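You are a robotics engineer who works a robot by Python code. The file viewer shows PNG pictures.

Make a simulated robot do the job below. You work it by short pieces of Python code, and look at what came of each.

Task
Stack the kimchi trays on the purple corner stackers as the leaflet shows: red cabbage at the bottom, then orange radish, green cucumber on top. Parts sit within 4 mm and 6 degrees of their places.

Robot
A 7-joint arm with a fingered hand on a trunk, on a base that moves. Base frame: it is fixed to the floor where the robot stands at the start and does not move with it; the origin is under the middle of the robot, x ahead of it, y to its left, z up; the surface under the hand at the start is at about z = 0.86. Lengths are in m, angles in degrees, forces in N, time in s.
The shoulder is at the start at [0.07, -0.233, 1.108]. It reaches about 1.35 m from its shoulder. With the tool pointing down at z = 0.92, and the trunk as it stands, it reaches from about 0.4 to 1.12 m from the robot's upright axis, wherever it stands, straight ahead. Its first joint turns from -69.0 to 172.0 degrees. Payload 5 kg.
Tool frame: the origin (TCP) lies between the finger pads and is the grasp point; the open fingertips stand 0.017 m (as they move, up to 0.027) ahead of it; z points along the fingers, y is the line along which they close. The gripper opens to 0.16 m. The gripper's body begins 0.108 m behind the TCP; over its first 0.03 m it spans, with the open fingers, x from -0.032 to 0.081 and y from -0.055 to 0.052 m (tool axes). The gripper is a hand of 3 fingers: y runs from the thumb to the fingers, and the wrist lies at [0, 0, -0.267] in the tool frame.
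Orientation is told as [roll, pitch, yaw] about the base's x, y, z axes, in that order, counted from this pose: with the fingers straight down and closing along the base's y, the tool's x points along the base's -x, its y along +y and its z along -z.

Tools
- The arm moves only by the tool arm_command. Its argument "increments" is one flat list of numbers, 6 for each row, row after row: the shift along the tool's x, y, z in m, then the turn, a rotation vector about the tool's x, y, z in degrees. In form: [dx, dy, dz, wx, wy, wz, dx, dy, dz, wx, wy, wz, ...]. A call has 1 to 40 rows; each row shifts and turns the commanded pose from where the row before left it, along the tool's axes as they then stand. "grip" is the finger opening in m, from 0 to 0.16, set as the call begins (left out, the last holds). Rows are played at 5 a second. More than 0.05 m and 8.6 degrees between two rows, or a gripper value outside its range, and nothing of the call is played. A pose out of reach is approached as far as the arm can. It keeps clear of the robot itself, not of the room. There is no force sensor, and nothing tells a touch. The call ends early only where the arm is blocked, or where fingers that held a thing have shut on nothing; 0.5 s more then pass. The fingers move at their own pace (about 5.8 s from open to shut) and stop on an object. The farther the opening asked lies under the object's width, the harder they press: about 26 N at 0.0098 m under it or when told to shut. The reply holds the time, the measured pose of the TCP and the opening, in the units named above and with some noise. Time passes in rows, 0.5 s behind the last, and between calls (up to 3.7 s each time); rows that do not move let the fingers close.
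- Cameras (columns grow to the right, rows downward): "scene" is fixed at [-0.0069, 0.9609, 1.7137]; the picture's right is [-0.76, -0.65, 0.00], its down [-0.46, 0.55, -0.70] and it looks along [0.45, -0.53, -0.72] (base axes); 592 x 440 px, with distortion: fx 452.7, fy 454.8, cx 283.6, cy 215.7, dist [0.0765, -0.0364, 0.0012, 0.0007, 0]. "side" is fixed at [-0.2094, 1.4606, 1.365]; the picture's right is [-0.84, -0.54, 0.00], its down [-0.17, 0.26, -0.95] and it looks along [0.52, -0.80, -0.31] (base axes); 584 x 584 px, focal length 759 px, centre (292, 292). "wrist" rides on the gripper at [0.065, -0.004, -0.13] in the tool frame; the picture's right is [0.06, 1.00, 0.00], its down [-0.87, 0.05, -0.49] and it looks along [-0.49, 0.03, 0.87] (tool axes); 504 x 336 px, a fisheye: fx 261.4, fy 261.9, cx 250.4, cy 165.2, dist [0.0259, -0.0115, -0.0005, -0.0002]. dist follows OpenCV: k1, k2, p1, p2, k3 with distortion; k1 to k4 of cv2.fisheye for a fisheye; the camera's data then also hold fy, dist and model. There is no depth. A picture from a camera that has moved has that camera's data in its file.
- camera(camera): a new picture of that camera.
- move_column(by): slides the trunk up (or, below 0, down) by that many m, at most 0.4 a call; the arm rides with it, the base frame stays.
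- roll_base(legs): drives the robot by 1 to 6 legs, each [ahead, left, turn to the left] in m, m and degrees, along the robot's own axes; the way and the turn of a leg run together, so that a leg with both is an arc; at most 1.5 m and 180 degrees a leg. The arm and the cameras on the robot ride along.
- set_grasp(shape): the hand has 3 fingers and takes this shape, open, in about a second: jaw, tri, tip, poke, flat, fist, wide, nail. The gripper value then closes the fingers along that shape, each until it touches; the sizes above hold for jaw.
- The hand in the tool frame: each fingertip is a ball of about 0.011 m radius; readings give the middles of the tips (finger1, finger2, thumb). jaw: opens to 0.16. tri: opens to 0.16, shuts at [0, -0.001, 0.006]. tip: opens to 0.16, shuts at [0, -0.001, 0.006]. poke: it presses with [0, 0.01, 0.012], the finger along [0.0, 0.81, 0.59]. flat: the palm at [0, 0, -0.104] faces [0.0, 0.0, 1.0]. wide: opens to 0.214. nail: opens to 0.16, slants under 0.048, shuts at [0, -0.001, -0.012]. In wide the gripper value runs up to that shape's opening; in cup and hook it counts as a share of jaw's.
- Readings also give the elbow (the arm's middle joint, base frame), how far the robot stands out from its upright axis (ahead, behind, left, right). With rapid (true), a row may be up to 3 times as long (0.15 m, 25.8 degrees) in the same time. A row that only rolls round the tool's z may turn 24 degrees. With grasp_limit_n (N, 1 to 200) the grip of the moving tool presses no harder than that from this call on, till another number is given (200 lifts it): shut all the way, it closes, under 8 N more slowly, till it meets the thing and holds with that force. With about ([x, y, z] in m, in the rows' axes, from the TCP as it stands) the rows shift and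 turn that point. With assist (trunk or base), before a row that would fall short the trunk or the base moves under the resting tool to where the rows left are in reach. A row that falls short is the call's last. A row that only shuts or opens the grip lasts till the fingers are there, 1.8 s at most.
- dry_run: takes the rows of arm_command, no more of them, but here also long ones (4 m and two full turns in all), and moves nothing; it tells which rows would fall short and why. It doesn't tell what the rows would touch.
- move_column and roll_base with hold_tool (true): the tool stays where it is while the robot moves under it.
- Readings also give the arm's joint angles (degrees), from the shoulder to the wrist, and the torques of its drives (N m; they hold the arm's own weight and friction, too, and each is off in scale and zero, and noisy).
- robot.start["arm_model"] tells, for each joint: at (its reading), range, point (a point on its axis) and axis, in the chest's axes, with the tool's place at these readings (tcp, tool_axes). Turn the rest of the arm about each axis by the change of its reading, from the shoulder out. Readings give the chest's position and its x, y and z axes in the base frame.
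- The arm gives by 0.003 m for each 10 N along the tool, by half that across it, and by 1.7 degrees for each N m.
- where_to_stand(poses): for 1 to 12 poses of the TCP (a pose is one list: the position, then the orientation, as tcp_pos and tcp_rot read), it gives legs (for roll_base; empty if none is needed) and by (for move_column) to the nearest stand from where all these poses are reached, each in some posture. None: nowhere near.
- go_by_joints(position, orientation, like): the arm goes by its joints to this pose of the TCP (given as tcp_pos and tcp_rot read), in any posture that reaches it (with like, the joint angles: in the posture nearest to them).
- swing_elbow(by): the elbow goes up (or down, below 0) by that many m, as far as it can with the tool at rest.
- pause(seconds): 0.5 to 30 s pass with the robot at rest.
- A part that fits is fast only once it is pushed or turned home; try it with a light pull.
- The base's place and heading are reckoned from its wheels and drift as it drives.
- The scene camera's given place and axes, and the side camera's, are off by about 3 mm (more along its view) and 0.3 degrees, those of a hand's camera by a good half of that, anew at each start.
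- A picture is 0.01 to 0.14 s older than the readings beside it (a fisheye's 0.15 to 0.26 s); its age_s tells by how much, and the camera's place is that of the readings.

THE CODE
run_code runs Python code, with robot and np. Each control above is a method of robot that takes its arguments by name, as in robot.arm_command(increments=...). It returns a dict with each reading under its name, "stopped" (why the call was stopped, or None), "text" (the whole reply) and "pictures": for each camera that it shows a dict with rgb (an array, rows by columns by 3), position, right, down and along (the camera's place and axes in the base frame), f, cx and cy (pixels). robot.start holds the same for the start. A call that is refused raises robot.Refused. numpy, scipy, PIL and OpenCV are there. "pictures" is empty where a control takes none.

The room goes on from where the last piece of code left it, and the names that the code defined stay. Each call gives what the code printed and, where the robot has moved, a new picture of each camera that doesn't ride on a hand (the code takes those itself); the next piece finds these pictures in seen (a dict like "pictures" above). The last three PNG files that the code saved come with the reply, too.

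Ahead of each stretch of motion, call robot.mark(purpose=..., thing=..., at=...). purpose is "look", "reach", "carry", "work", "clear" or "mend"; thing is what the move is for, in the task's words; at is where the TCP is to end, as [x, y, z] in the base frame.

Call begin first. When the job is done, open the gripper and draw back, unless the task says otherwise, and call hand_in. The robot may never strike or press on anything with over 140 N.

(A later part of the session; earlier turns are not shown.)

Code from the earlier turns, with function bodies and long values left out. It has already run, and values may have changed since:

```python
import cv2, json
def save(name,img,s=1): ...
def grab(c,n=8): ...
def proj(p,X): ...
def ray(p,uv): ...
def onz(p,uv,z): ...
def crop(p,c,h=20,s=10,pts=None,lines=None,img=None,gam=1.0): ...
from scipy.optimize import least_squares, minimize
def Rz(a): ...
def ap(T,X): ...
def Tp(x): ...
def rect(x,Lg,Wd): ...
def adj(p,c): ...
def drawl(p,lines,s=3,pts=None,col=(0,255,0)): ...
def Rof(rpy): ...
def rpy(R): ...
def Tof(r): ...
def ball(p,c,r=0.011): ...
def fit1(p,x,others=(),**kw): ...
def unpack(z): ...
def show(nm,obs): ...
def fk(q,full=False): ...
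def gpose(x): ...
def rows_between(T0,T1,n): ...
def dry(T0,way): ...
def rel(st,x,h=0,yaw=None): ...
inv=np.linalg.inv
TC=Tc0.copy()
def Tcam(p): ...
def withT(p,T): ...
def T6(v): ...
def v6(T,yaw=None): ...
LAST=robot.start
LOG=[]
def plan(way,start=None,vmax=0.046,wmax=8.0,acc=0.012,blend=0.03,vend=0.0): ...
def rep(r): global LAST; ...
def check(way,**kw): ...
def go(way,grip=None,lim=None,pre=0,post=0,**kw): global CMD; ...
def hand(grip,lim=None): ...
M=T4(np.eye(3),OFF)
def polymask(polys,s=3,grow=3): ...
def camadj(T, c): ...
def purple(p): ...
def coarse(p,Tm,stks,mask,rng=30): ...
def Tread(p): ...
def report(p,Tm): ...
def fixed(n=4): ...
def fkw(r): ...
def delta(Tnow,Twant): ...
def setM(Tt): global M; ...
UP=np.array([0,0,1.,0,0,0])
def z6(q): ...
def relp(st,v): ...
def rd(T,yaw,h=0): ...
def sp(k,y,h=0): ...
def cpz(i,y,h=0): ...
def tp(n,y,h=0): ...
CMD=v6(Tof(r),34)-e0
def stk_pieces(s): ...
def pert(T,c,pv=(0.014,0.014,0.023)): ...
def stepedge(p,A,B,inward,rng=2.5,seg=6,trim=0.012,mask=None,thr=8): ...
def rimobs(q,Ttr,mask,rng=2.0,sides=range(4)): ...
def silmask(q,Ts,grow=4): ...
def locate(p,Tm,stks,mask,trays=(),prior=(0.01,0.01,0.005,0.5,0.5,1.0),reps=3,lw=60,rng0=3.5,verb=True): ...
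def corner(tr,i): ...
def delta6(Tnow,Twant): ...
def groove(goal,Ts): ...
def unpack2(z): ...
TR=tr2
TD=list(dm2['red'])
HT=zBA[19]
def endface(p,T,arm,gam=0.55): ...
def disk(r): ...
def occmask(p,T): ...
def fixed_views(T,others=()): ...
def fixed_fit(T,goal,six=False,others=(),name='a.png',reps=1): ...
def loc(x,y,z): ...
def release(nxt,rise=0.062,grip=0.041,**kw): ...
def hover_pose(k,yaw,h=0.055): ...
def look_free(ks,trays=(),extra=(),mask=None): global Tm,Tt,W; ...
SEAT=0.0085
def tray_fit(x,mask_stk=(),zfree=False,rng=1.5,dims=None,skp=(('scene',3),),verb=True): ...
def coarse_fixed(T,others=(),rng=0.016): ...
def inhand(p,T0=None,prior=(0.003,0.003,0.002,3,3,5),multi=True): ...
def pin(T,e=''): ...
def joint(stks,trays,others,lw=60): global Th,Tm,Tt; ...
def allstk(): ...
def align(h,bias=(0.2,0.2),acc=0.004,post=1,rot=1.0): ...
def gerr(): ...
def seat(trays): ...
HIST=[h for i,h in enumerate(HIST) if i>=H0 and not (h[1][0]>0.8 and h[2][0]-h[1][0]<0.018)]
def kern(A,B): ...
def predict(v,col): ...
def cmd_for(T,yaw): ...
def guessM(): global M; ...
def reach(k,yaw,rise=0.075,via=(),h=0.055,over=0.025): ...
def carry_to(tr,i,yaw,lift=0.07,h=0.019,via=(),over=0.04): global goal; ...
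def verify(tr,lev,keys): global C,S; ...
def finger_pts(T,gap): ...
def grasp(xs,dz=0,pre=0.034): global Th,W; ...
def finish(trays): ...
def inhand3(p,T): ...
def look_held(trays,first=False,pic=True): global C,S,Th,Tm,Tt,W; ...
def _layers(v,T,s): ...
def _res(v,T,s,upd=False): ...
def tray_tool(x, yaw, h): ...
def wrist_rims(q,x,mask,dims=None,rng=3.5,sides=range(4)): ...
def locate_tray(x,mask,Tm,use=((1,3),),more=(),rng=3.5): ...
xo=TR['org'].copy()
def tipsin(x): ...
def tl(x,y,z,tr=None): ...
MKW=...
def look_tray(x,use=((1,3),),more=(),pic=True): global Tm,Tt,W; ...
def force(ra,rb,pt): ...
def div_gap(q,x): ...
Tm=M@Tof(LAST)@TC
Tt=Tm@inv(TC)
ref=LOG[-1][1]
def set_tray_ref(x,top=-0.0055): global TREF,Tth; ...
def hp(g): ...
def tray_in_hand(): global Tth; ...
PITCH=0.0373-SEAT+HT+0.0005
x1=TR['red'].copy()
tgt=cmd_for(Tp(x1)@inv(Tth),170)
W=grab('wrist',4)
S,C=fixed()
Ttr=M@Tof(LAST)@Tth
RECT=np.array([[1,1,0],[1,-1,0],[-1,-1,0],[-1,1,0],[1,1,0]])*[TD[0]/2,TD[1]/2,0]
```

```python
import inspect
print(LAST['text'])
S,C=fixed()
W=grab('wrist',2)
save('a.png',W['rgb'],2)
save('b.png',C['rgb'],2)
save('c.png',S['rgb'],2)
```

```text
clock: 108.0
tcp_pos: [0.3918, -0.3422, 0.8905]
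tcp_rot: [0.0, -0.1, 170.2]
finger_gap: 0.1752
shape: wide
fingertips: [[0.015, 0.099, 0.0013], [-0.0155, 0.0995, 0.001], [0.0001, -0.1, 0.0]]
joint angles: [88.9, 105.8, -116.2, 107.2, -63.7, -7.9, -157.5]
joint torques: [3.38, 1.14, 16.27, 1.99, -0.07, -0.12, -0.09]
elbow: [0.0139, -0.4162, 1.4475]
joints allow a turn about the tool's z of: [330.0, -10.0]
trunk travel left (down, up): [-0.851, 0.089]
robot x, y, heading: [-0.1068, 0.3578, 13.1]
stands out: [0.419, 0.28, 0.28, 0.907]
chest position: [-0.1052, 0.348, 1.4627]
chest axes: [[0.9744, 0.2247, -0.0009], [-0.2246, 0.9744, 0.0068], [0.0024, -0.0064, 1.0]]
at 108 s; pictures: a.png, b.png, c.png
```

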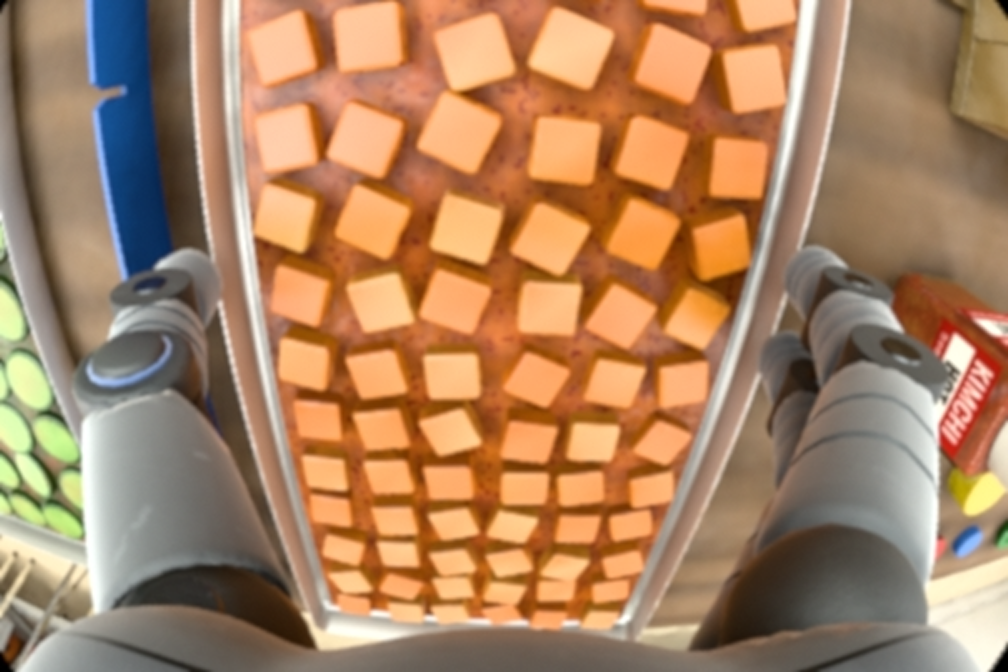

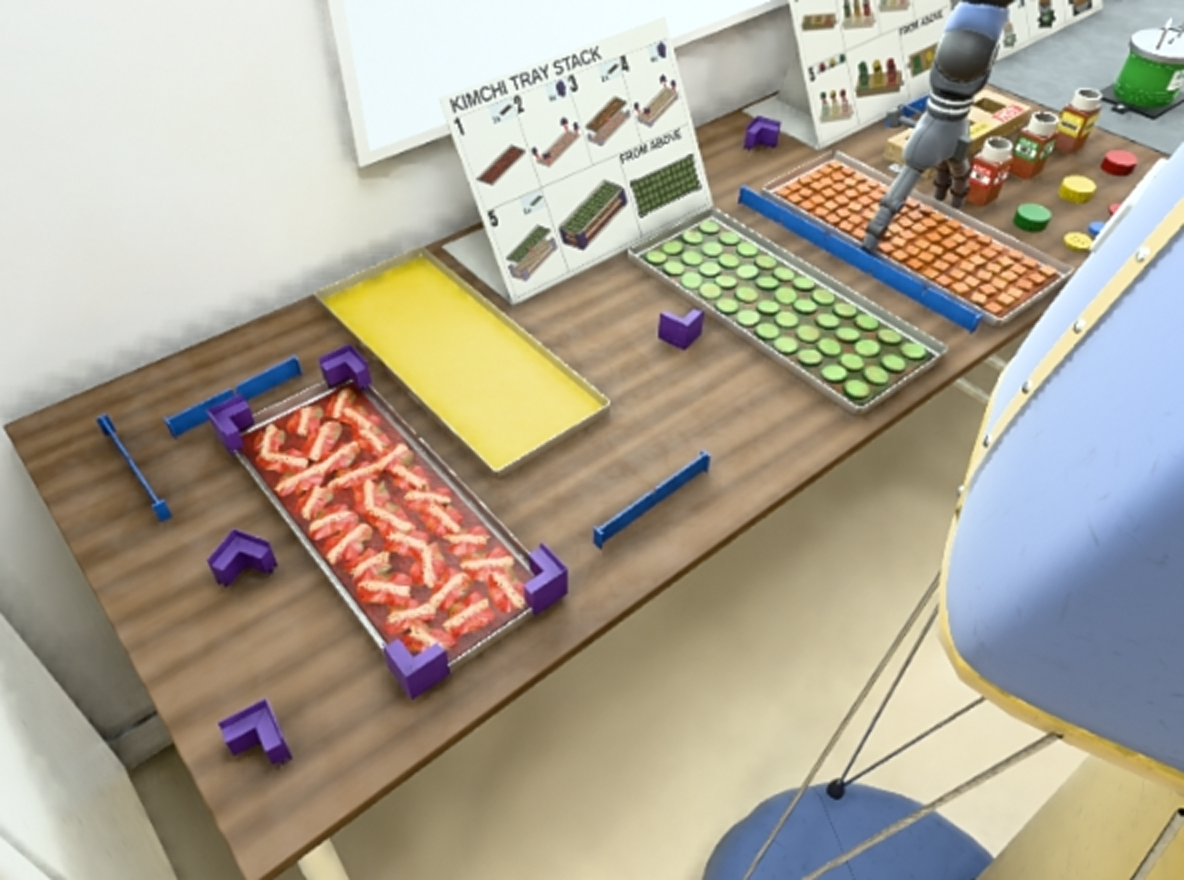

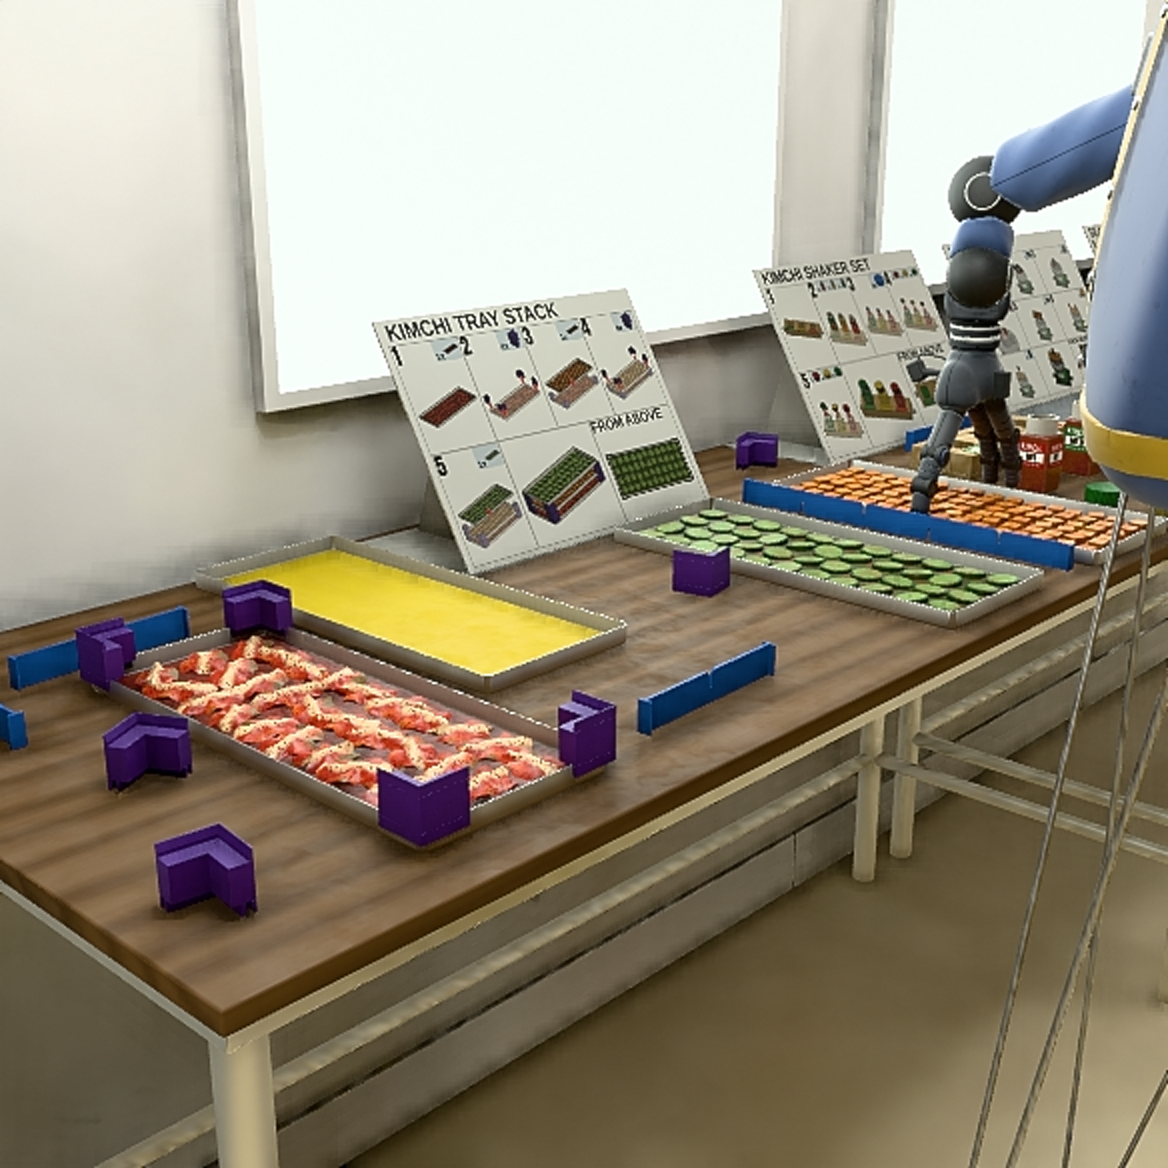

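```python
print(type(LOG),len(LOG),type(LOG[-1]))
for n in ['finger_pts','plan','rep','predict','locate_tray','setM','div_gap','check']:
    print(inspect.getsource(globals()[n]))
for e in LOG[-14:]:
    r=e if isinstance(e,dict) else [x for x in e if isinstance(x,dict)][0]
    try: F=np.round(force(ref,r,[[0,0,0]]),1)
    except Exception as ex: F=ex
    print(r['clock'],r['tcp_pos'],r['tcp_rot'],r['finger_gap'],r['fingertips'],r['joint torques'],F)
```

```text
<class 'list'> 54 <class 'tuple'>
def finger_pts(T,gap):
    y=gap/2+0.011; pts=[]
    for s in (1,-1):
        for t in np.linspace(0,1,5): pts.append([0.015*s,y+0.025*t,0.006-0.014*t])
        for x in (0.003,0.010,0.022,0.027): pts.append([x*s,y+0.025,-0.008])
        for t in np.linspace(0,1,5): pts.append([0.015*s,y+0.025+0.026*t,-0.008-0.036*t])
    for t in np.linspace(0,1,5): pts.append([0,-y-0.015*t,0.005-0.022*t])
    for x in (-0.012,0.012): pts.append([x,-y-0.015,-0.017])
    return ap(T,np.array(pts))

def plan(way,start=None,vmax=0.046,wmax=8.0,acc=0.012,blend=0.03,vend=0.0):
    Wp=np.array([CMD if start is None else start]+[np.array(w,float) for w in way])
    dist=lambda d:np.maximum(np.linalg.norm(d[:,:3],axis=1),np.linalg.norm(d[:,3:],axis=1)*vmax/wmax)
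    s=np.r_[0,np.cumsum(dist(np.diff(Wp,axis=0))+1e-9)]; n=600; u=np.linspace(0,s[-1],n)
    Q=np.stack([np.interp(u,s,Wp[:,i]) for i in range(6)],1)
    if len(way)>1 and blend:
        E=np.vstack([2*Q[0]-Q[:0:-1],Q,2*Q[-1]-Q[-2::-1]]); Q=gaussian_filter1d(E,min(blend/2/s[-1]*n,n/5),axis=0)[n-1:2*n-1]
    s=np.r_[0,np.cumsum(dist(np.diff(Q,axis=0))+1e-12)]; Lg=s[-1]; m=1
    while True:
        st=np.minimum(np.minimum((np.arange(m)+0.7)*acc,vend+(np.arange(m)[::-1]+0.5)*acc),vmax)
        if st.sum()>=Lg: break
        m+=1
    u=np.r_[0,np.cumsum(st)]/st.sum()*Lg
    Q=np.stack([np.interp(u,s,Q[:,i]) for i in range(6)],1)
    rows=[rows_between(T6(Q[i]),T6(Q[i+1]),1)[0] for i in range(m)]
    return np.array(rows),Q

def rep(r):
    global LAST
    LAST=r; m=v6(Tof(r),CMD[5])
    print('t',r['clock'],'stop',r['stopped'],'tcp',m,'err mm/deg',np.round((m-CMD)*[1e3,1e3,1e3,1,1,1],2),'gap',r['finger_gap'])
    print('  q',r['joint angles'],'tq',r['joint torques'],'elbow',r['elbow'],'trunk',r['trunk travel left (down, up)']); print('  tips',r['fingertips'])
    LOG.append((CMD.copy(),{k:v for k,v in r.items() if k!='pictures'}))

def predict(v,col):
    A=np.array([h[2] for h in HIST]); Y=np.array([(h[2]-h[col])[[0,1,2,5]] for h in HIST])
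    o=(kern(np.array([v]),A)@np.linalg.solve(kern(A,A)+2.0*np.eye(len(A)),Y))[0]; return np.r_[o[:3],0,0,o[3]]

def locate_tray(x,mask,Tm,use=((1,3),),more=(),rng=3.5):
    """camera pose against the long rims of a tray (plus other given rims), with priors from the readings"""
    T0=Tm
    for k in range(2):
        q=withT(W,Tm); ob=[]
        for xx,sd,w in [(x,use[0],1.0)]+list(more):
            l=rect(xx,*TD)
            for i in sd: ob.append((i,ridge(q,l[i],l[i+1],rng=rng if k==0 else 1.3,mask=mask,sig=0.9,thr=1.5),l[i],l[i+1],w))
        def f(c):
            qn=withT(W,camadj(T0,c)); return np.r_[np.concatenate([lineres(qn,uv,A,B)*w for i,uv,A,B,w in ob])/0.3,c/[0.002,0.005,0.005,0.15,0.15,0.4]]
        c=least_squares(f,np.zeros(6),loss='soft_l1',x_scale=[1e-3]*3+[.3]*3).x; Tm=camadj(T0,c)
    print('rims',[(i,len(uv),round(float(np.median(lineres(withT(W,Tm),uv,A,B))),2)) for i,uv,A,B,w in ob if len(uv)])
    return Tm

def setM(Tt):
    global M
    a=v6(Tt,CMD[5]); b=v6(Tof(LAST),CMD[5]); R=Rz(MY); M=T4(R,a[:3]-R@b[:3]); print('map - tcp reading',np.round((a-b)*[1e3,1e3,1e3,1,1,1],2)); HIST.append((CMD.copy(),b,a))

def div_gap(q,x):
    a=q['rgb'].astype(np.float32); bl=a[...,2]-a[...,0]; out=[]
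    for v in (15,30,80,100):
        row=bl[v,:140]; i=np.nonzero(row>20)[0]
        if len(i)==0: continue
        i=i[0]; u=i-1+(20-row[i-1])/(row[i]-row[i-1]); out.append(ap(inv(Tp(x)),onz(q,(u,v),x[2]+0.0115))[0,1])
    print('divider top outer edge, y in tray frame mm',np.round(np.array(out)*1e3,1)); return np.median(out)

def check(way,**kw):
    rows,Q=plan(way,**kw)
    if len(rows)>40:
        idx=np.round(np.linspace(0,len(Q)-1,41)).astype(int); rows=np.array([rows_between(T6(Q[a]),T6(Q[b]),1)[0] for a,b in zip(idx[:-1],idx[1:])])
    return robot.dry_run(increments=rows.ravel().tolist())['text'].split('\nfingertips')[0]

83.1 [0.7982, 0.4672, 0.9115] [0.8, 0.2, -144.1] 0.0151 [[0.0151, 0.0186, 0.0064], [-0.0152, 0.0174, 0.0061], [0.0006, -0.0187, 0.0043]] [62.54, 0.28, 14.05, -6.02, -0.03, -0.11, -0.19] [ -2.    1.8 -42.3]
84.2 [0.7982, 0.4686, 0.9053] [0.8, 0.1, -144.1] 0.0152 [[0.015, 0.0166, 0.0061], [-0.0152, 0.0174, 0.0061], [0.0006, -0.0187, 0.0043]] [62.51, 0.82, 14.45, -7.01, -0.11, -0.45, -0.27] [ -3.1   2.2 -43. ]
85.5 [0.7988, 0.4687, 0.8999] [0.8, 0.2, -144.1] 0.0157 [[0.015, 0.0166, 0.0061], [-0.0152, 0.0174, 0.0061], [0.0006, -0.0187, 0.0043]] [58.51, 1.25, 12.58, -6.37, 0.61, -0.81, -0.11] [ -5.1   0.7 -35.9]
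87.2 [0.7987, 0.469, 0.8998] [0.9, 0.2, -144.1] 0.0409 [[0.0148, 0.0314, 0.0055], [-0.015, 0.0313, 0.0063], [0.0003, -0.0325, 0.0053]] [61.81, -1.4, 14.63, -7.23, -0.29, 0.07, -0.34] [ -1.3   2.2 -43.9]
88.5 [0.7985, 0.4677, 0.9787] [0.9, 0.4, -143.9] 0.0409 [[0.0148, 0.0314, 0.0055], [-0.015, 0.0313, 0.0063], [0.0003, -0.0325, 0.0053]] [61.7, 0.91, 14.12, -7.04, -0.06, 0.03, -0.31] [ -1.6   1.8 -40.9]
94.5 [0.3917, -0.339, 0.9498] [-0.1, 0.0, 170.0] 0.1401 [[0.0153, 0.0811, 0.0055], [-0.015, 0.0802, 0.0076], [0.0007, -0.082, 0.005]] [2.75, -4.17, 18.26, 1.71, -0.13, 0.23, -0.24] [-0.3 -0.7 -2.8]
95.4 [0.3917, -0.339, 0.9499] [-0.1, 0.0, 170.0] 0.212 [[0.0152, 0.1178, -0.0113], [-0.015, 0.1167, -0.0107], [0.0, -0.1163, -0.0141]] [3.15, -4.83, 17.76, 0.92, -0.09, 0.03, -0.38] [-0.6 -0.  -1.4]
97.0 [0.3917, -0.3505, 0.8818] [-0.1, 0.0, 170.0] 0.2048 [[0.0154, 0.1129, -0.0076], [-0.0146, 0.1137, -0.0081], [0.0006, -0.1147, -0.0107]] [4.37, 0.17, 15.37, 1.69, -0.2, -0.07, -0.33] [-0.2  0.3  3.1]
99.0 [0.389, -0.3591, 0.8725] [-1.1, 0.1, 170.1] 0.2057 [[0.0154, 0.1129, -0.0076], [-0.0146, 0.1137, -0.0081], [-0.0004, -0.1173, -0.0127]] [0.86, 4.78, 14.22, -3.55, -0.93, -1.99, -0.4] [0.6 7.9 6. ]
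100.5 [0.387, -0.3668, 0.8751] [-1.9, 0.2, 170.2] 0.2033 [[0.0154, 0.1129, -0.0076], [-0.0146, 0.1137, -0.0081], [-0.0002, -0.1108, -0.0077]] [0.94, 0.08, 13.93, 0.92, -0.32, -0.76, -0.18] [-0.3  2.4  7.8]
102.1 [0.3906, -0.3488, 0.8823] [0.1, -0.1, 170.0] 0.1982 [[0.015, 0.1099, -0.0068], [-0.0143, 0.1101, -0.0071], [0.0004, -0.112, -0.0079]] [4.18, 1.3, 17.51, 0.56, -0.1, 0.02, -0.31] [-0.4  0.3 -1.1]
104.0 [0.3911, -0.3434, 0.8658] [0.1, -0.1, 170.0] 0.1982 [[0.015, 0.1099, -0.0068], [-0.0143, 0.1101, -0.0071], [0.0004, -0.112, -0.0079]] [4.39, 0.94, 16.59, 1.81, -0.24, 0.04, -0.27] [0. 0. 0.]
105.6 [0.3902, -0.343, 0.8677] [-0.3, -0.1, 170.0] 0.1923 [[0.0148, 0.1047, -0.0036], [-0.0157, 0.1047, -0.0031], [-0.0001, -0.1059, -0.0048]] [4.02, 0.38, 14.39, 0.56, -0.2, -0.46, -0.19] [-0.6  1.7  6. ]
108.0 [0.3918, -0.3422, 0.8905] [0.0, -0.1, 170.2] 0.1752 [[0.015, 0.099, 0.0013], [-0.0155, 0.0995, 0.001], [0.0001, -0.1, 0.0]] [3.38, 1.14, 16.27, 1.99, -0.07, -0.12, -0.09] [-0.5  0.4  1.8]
at 108 s; pictures: none, as the robot has not moved
```

```python
for c,r in LOG[-8:]: print(r['clock'],np.round(c,4))
W=grab('wrist',8); q=withT(W,TC)
def onx(uv,x):
    d=ray(q,uv); d=np.array(d).reshape(-1,3)[-1]; o=np.array(q['position']); return o+d*(x-o[0])/d[0]
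for nm,uv,x in [('thumb tip',(95,138),0),('thumb j1',(75,142),0.012),('thumb j2',(64,179),0.017),('f tip',(407,137),0.015),('f j1',(428,141),0.027),('f j2',(450,175),0.029)]:
    print(nm,np.round(onx(uv,x)*1e3,1))
a=crop(W,(85,150),50,8); b=crop(W,(420,160),50,8)
save('a.png',np.hstack([a,b]))
save('b.png',np.hstack([crop(S,(480,235),45,9),crop(C,(455,100),45,9)]))
save('c.png',np.hstack([crop(S,(300,318),25,16),crop(S,(110,290),25,16)]))
```

```text
95.4 [  0.3933  -0.34     0.9484   0.       0.     169.9233]
97.0 [  0.3914  -0.3528   0.8814   0.       0.     169.9233]
99.0 [  0.3886  -0.362    0.8699   0.       0.     169.9233]
100.5 [  0.3874  -0.3689   0.8694   0.       0.     169.9233]
102.1 [  0.3908  -0.3507   0.8814   0.       0.     169.9233]
104.0 [  0.3915  -0.3439   0.8639   0.       0.     169.9233]
105.6 [  0.3917  -0.3432   0.8639   0.       0.     169.9233]
108.0 [  0.3917  -0.3432   0.8899   0.       0.     169.9233]
thumb tip [   0.  -104.3   11.7]
thumb j1 [ 12.  -96.6 -20. ]
thumb j2 [ 17.  -72.1 -62.6]
f tip [ 15.  103.    8.7]
f j1 [ 27.   91.5 -26. ]
f j2 [ 29.   74.6 -64.5]
at 108 s; pictures: a.png, b.png, c.png
```

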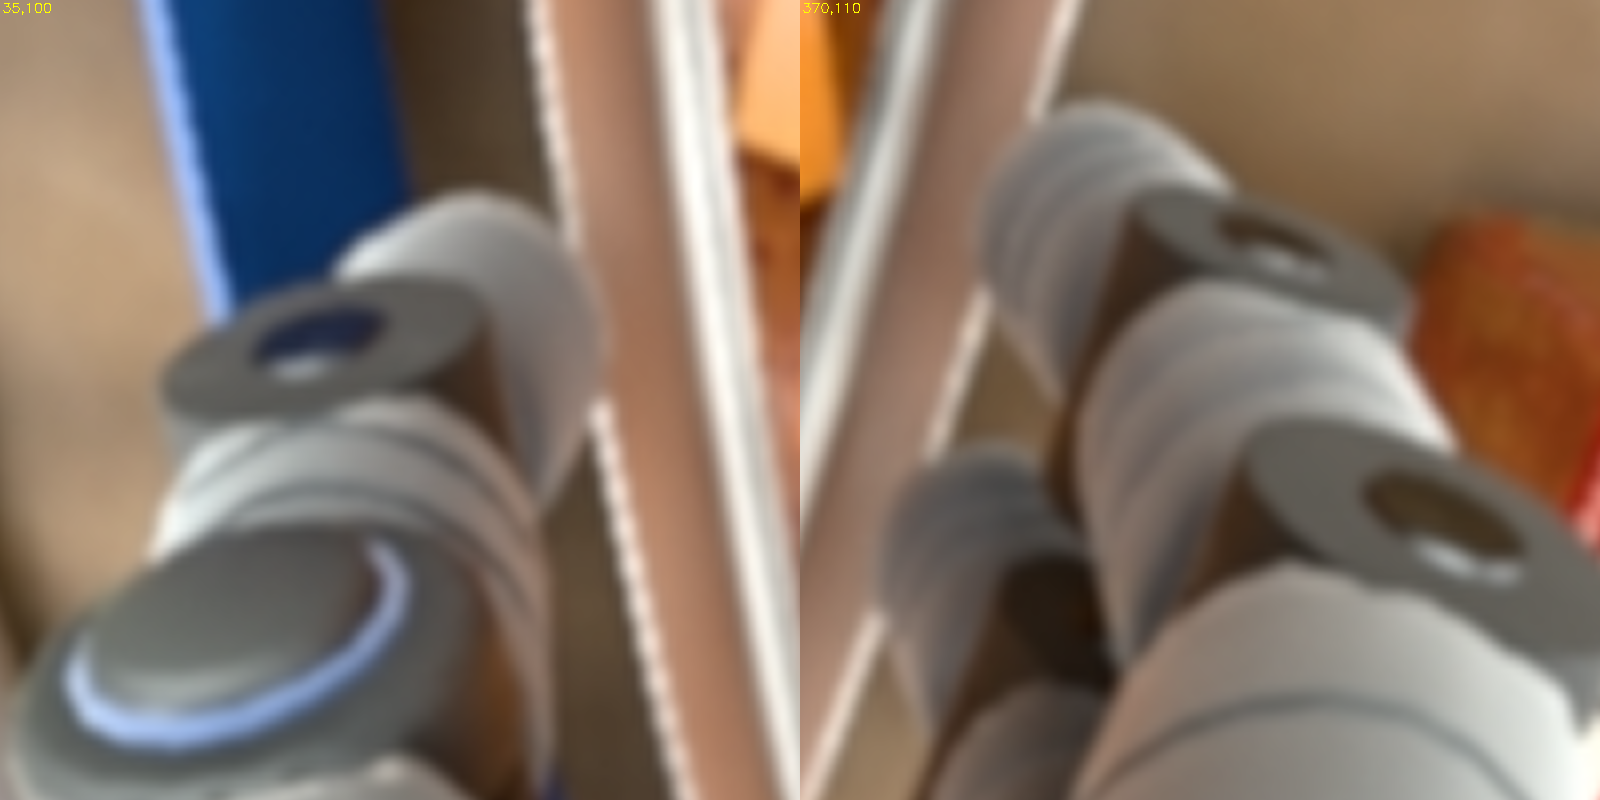

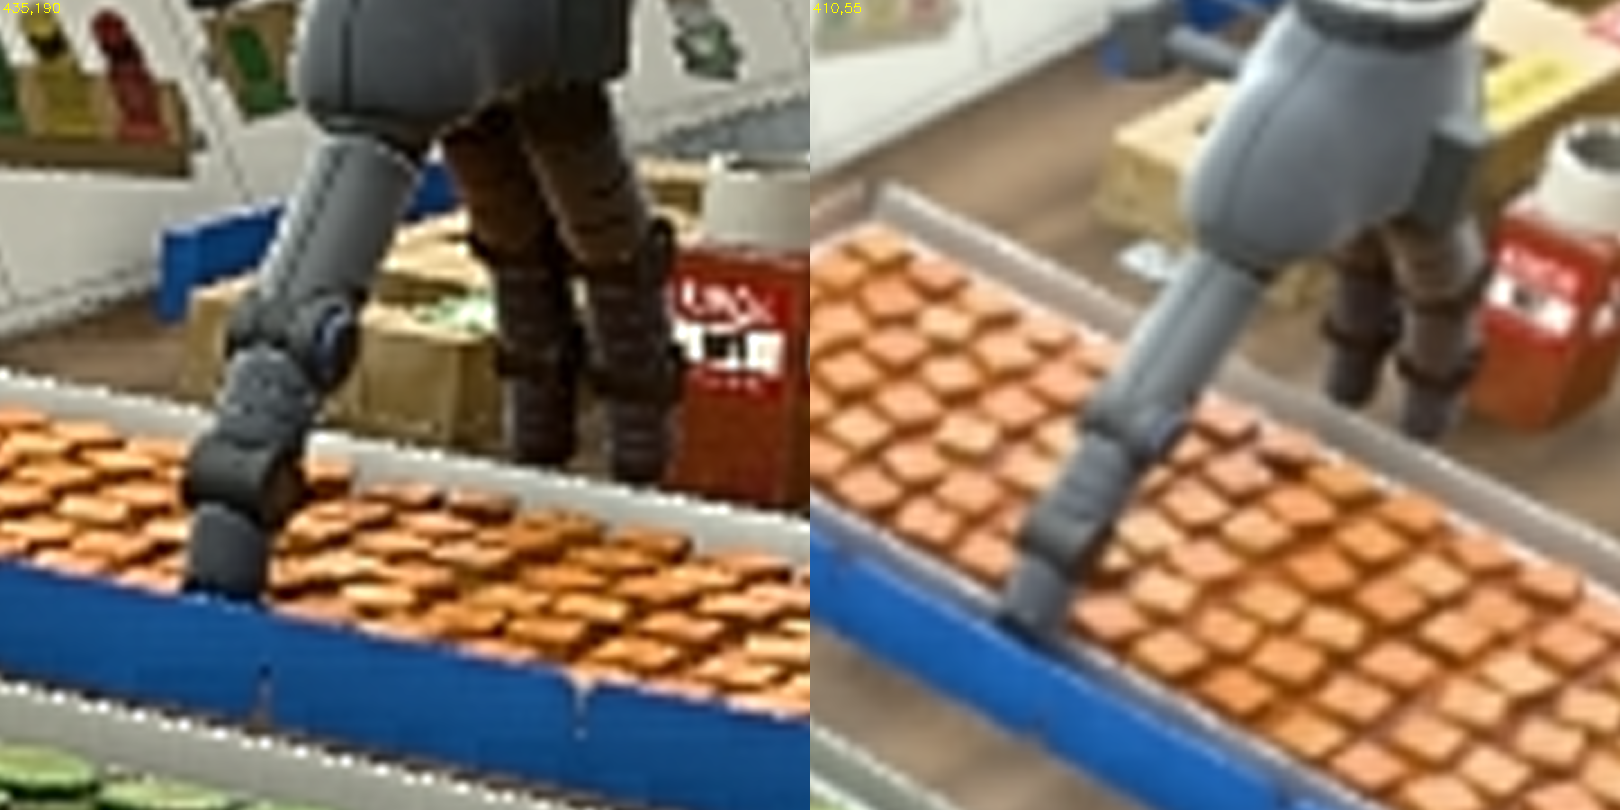

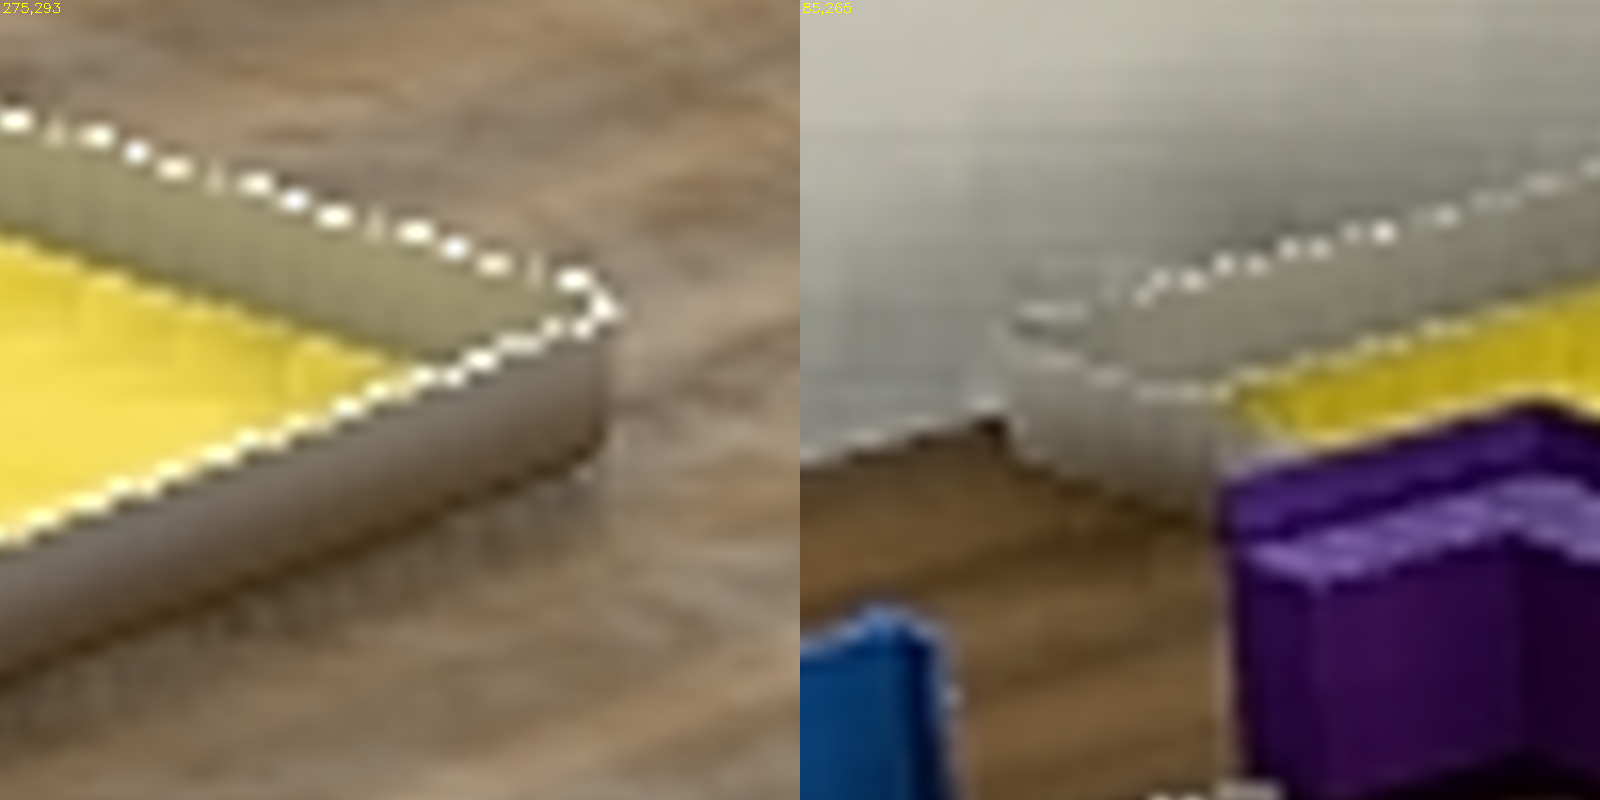

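```python
X=look_tray(xo); HIST.pop()
q=withT(W,Tm); tips=ap(Tt,np.array(LAST['fingertips']))
def ov(p,c,h,s,gam=0.8): return crop(p,c,h,s,lines=[rect(xo,*TD)]+[ball(p,t) for t in tips],gam=gam)
save('a.png',np.hstack([ov(q,(85,150),40,10),ov(q,(410,160),40,10)]))
save('b.png',np.vstack([np.hstack([ov(S,proj(S,tips[2:])[0],20,16),ov(S,proj(S,tips[:2]).mean(0),20,16,0.6)]),np.hstack([ov(C,proj(C,tips[2:])[0],20,16),ov(C,proj(C,tips[:2]).mean(0),20,16)])]))
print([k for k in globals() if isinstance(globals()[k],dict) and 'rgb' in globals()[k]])
save('c.png',TREF[0],3)
```

```text
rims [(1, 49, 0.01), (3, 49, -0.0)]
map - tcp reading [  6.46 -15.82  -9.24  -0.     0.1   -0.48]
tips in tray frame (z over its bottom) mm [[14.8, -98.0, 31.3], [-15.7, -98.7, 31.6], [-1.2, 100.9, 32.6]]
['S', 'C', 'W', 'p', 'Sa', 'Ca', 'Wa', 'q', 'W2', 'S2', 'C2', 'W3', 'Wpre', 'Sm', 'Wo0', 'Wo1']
at 108 s; pictures: a.png, b.png, c.png
```

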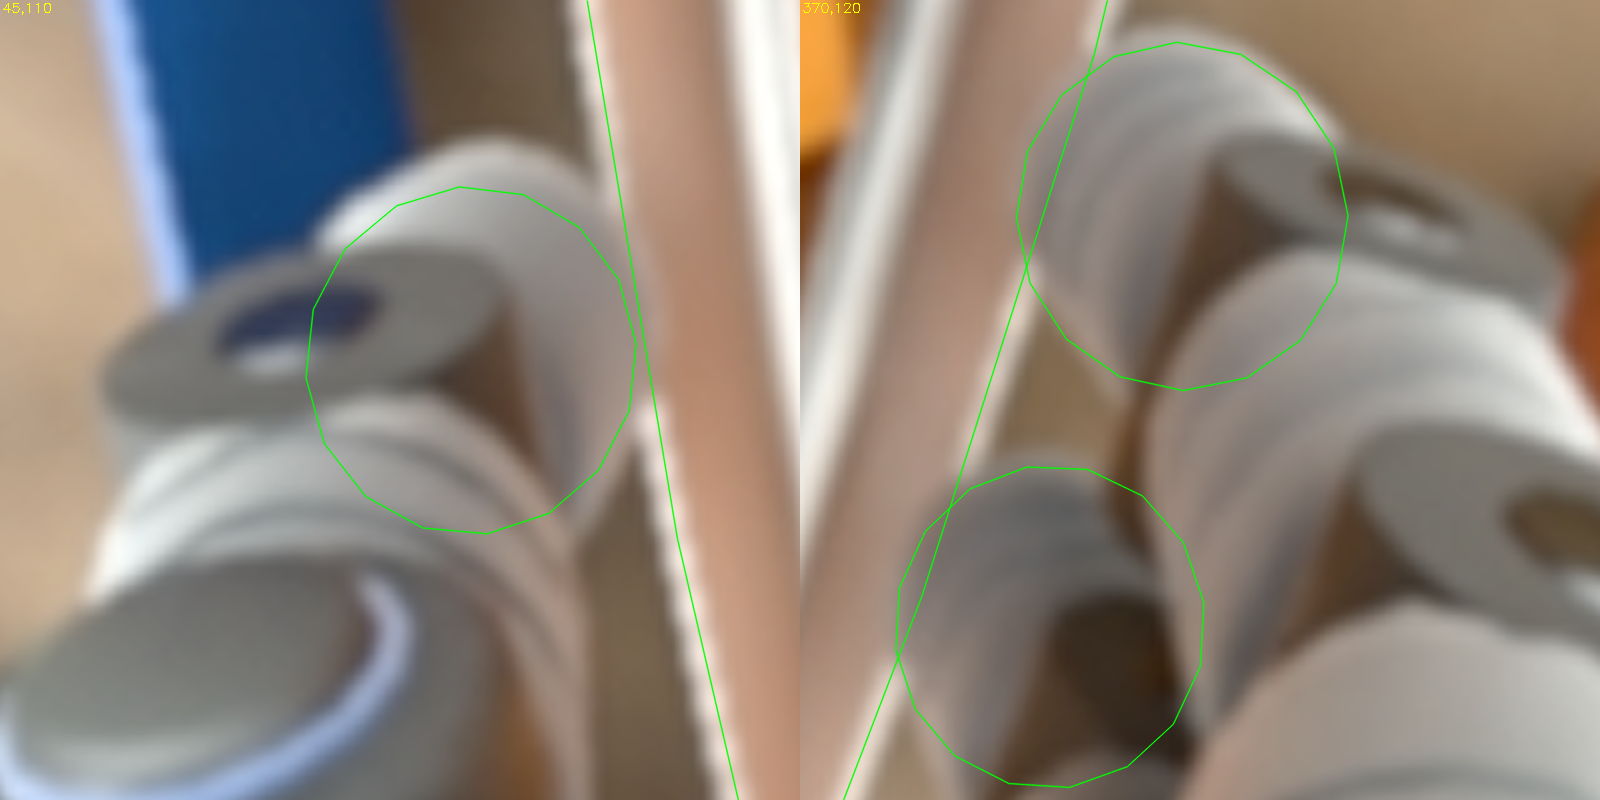

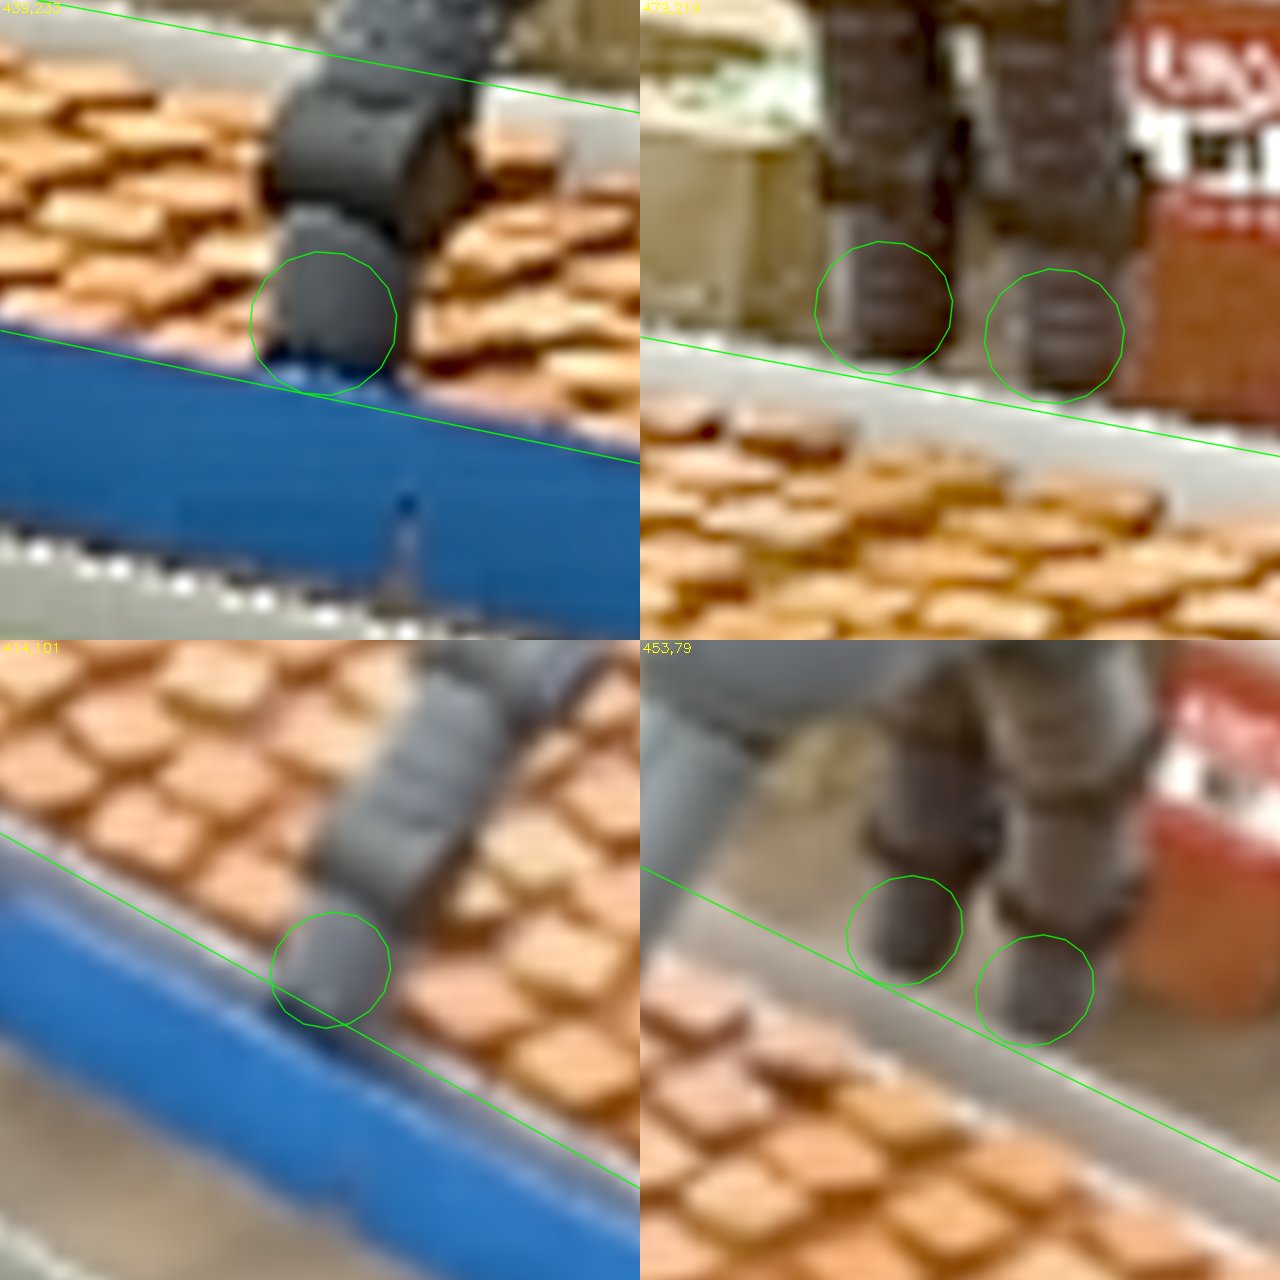

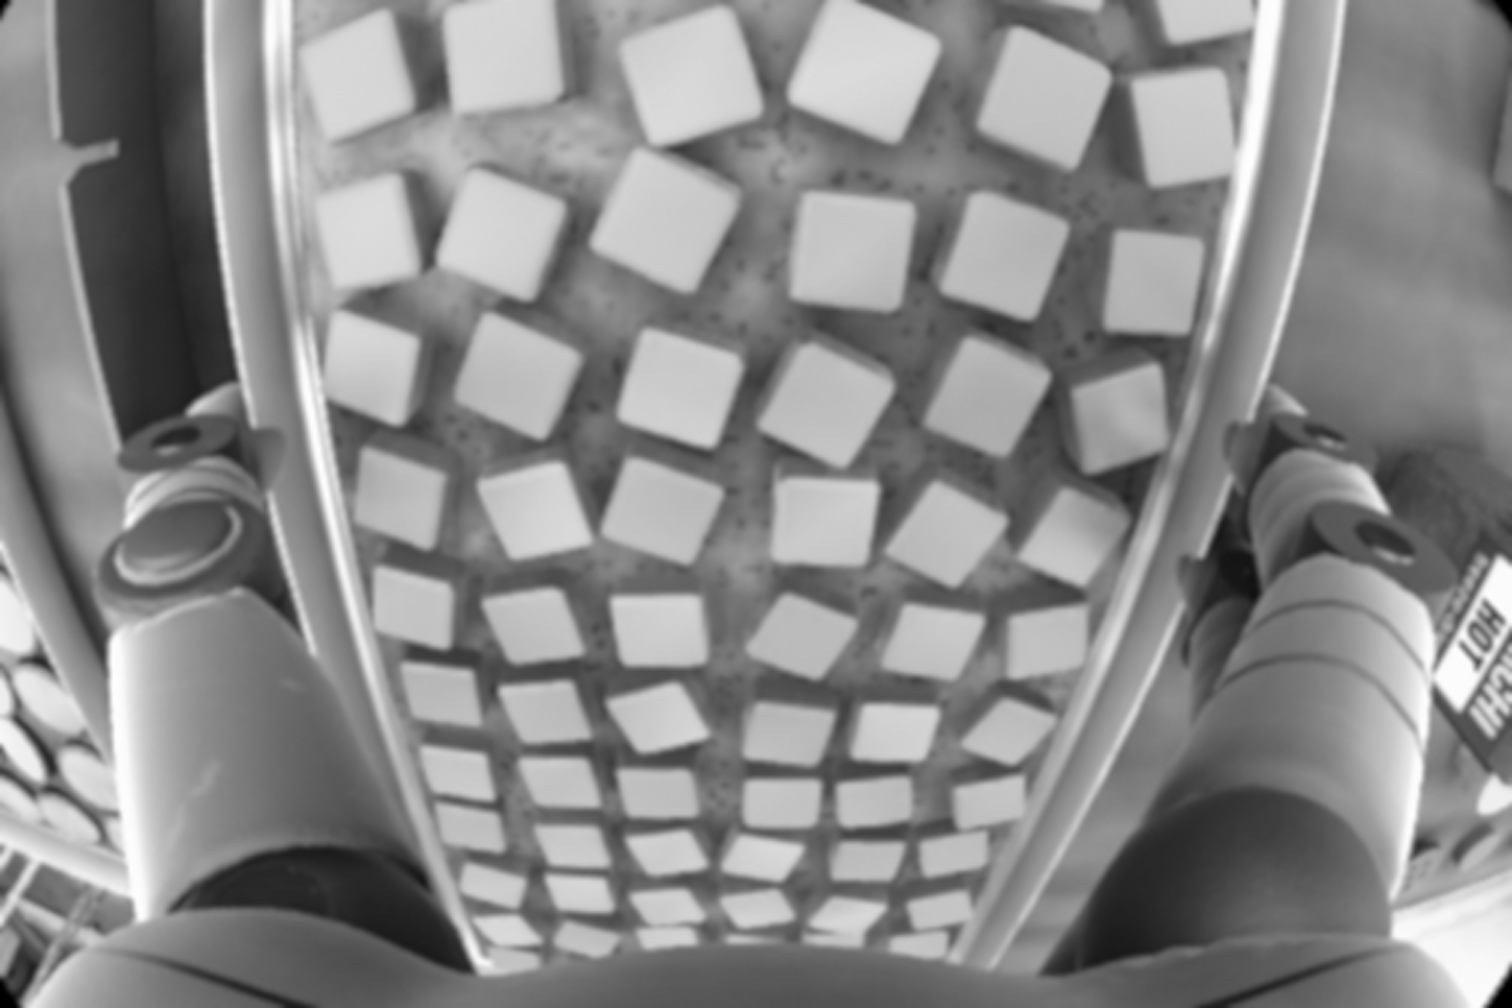

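```python
g=CMD.copy(); g[2]=0.8652; g+=tl(0,-0.5,0)
robot.mark(purpose='mend',thing='orange radish tray',at=g[:3].tolist())
ref=go([g],grip=0.198,pre=2,post=1,acc=0.006)
X=look_tray(xo,pic=False); div_gap(withT(W,Tm),xo)
set_tray_ref(xo); Wopen=W
r=go([CMD+[0,0,1e-5,0,0,0]],grip=0.160,lim=200,post=6)
print('F',np.round(force(ref,r,[[0,0,0]]),1))
W=grab('wrist',3); tray_in_hand(); Wcl=W
save('a.png',np.vstack([np.hstack([crop(w,(85,150),40,8),crop(w,(415,160),40,8)]) for w in (Wopen,Wcl)]))
```

```text
7 rows t 110.0 stop None tcp [  0.3906  -0.3421   0.867    0.      -0.1    170.1   ] err mm/deg [-0.96  1.62  1.8   0.   -0.1   0.18] gap 0.1978
  q [88.5, 104.6, -119.1, 105.9, -60.4, -8.0, -157.8] tq [5.37, 0.42, 15.66, 1.71, 0.07, 0.03, -0.29] elbow [0.0272, -0.4168, 1.4465] trunk [-0.851, 0.089]
  tips [[0.015, 0.1093, -0.0065], [-0.0148, 0.1098, -0.0061], [0.0003, -0.1114, -0.0079]]
rims [(1, 39, -0.01), (3, 33, 0.01)]
map - tcp reading [  6.5  -15.47  -9.64  -0.    -0.03  -0.39]
tips in tray frame (z over its bottom) mm [[13.7, -108.1, 15.1], [-16.1, -108.8, 14.8], [-2.2, 112.5, 16.6]]
divider top outer edge, y in tray frame mm [129.1 129.1 128.7 128.4]
250 points
7 rows t 112.0 stop None tcp [  0.3898  -0.3426   0.8677   0.       0.     170.1   ] err mm/deg [-1.76  1.12  2.49  0.    0.    0.18] gap 0.1903
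  q [88.6, 104.6, -119.0, 105.9, -60.4, -7.9, -157.9] tq [4.61, 0.28, 15.2, 1.31, 0.12, 0.47, -0.31] elbow [0.0295, -0.4149, 1.444] trunk [-0.851, 0.089]
  tips [[0.0152, 0.1053, -0.0031], [-0.0145, 0.1047, -0.0028], [-0.0002, -0.1056, -0.0041]]
F [ 0.1 -1.3  1.4]
tray slip in hand mm/deg [ 0.15  1.29  0.56 -0.04  0.14 -0.02] med px 0.09
at 112 s; pictures: scene, side, a.png
```

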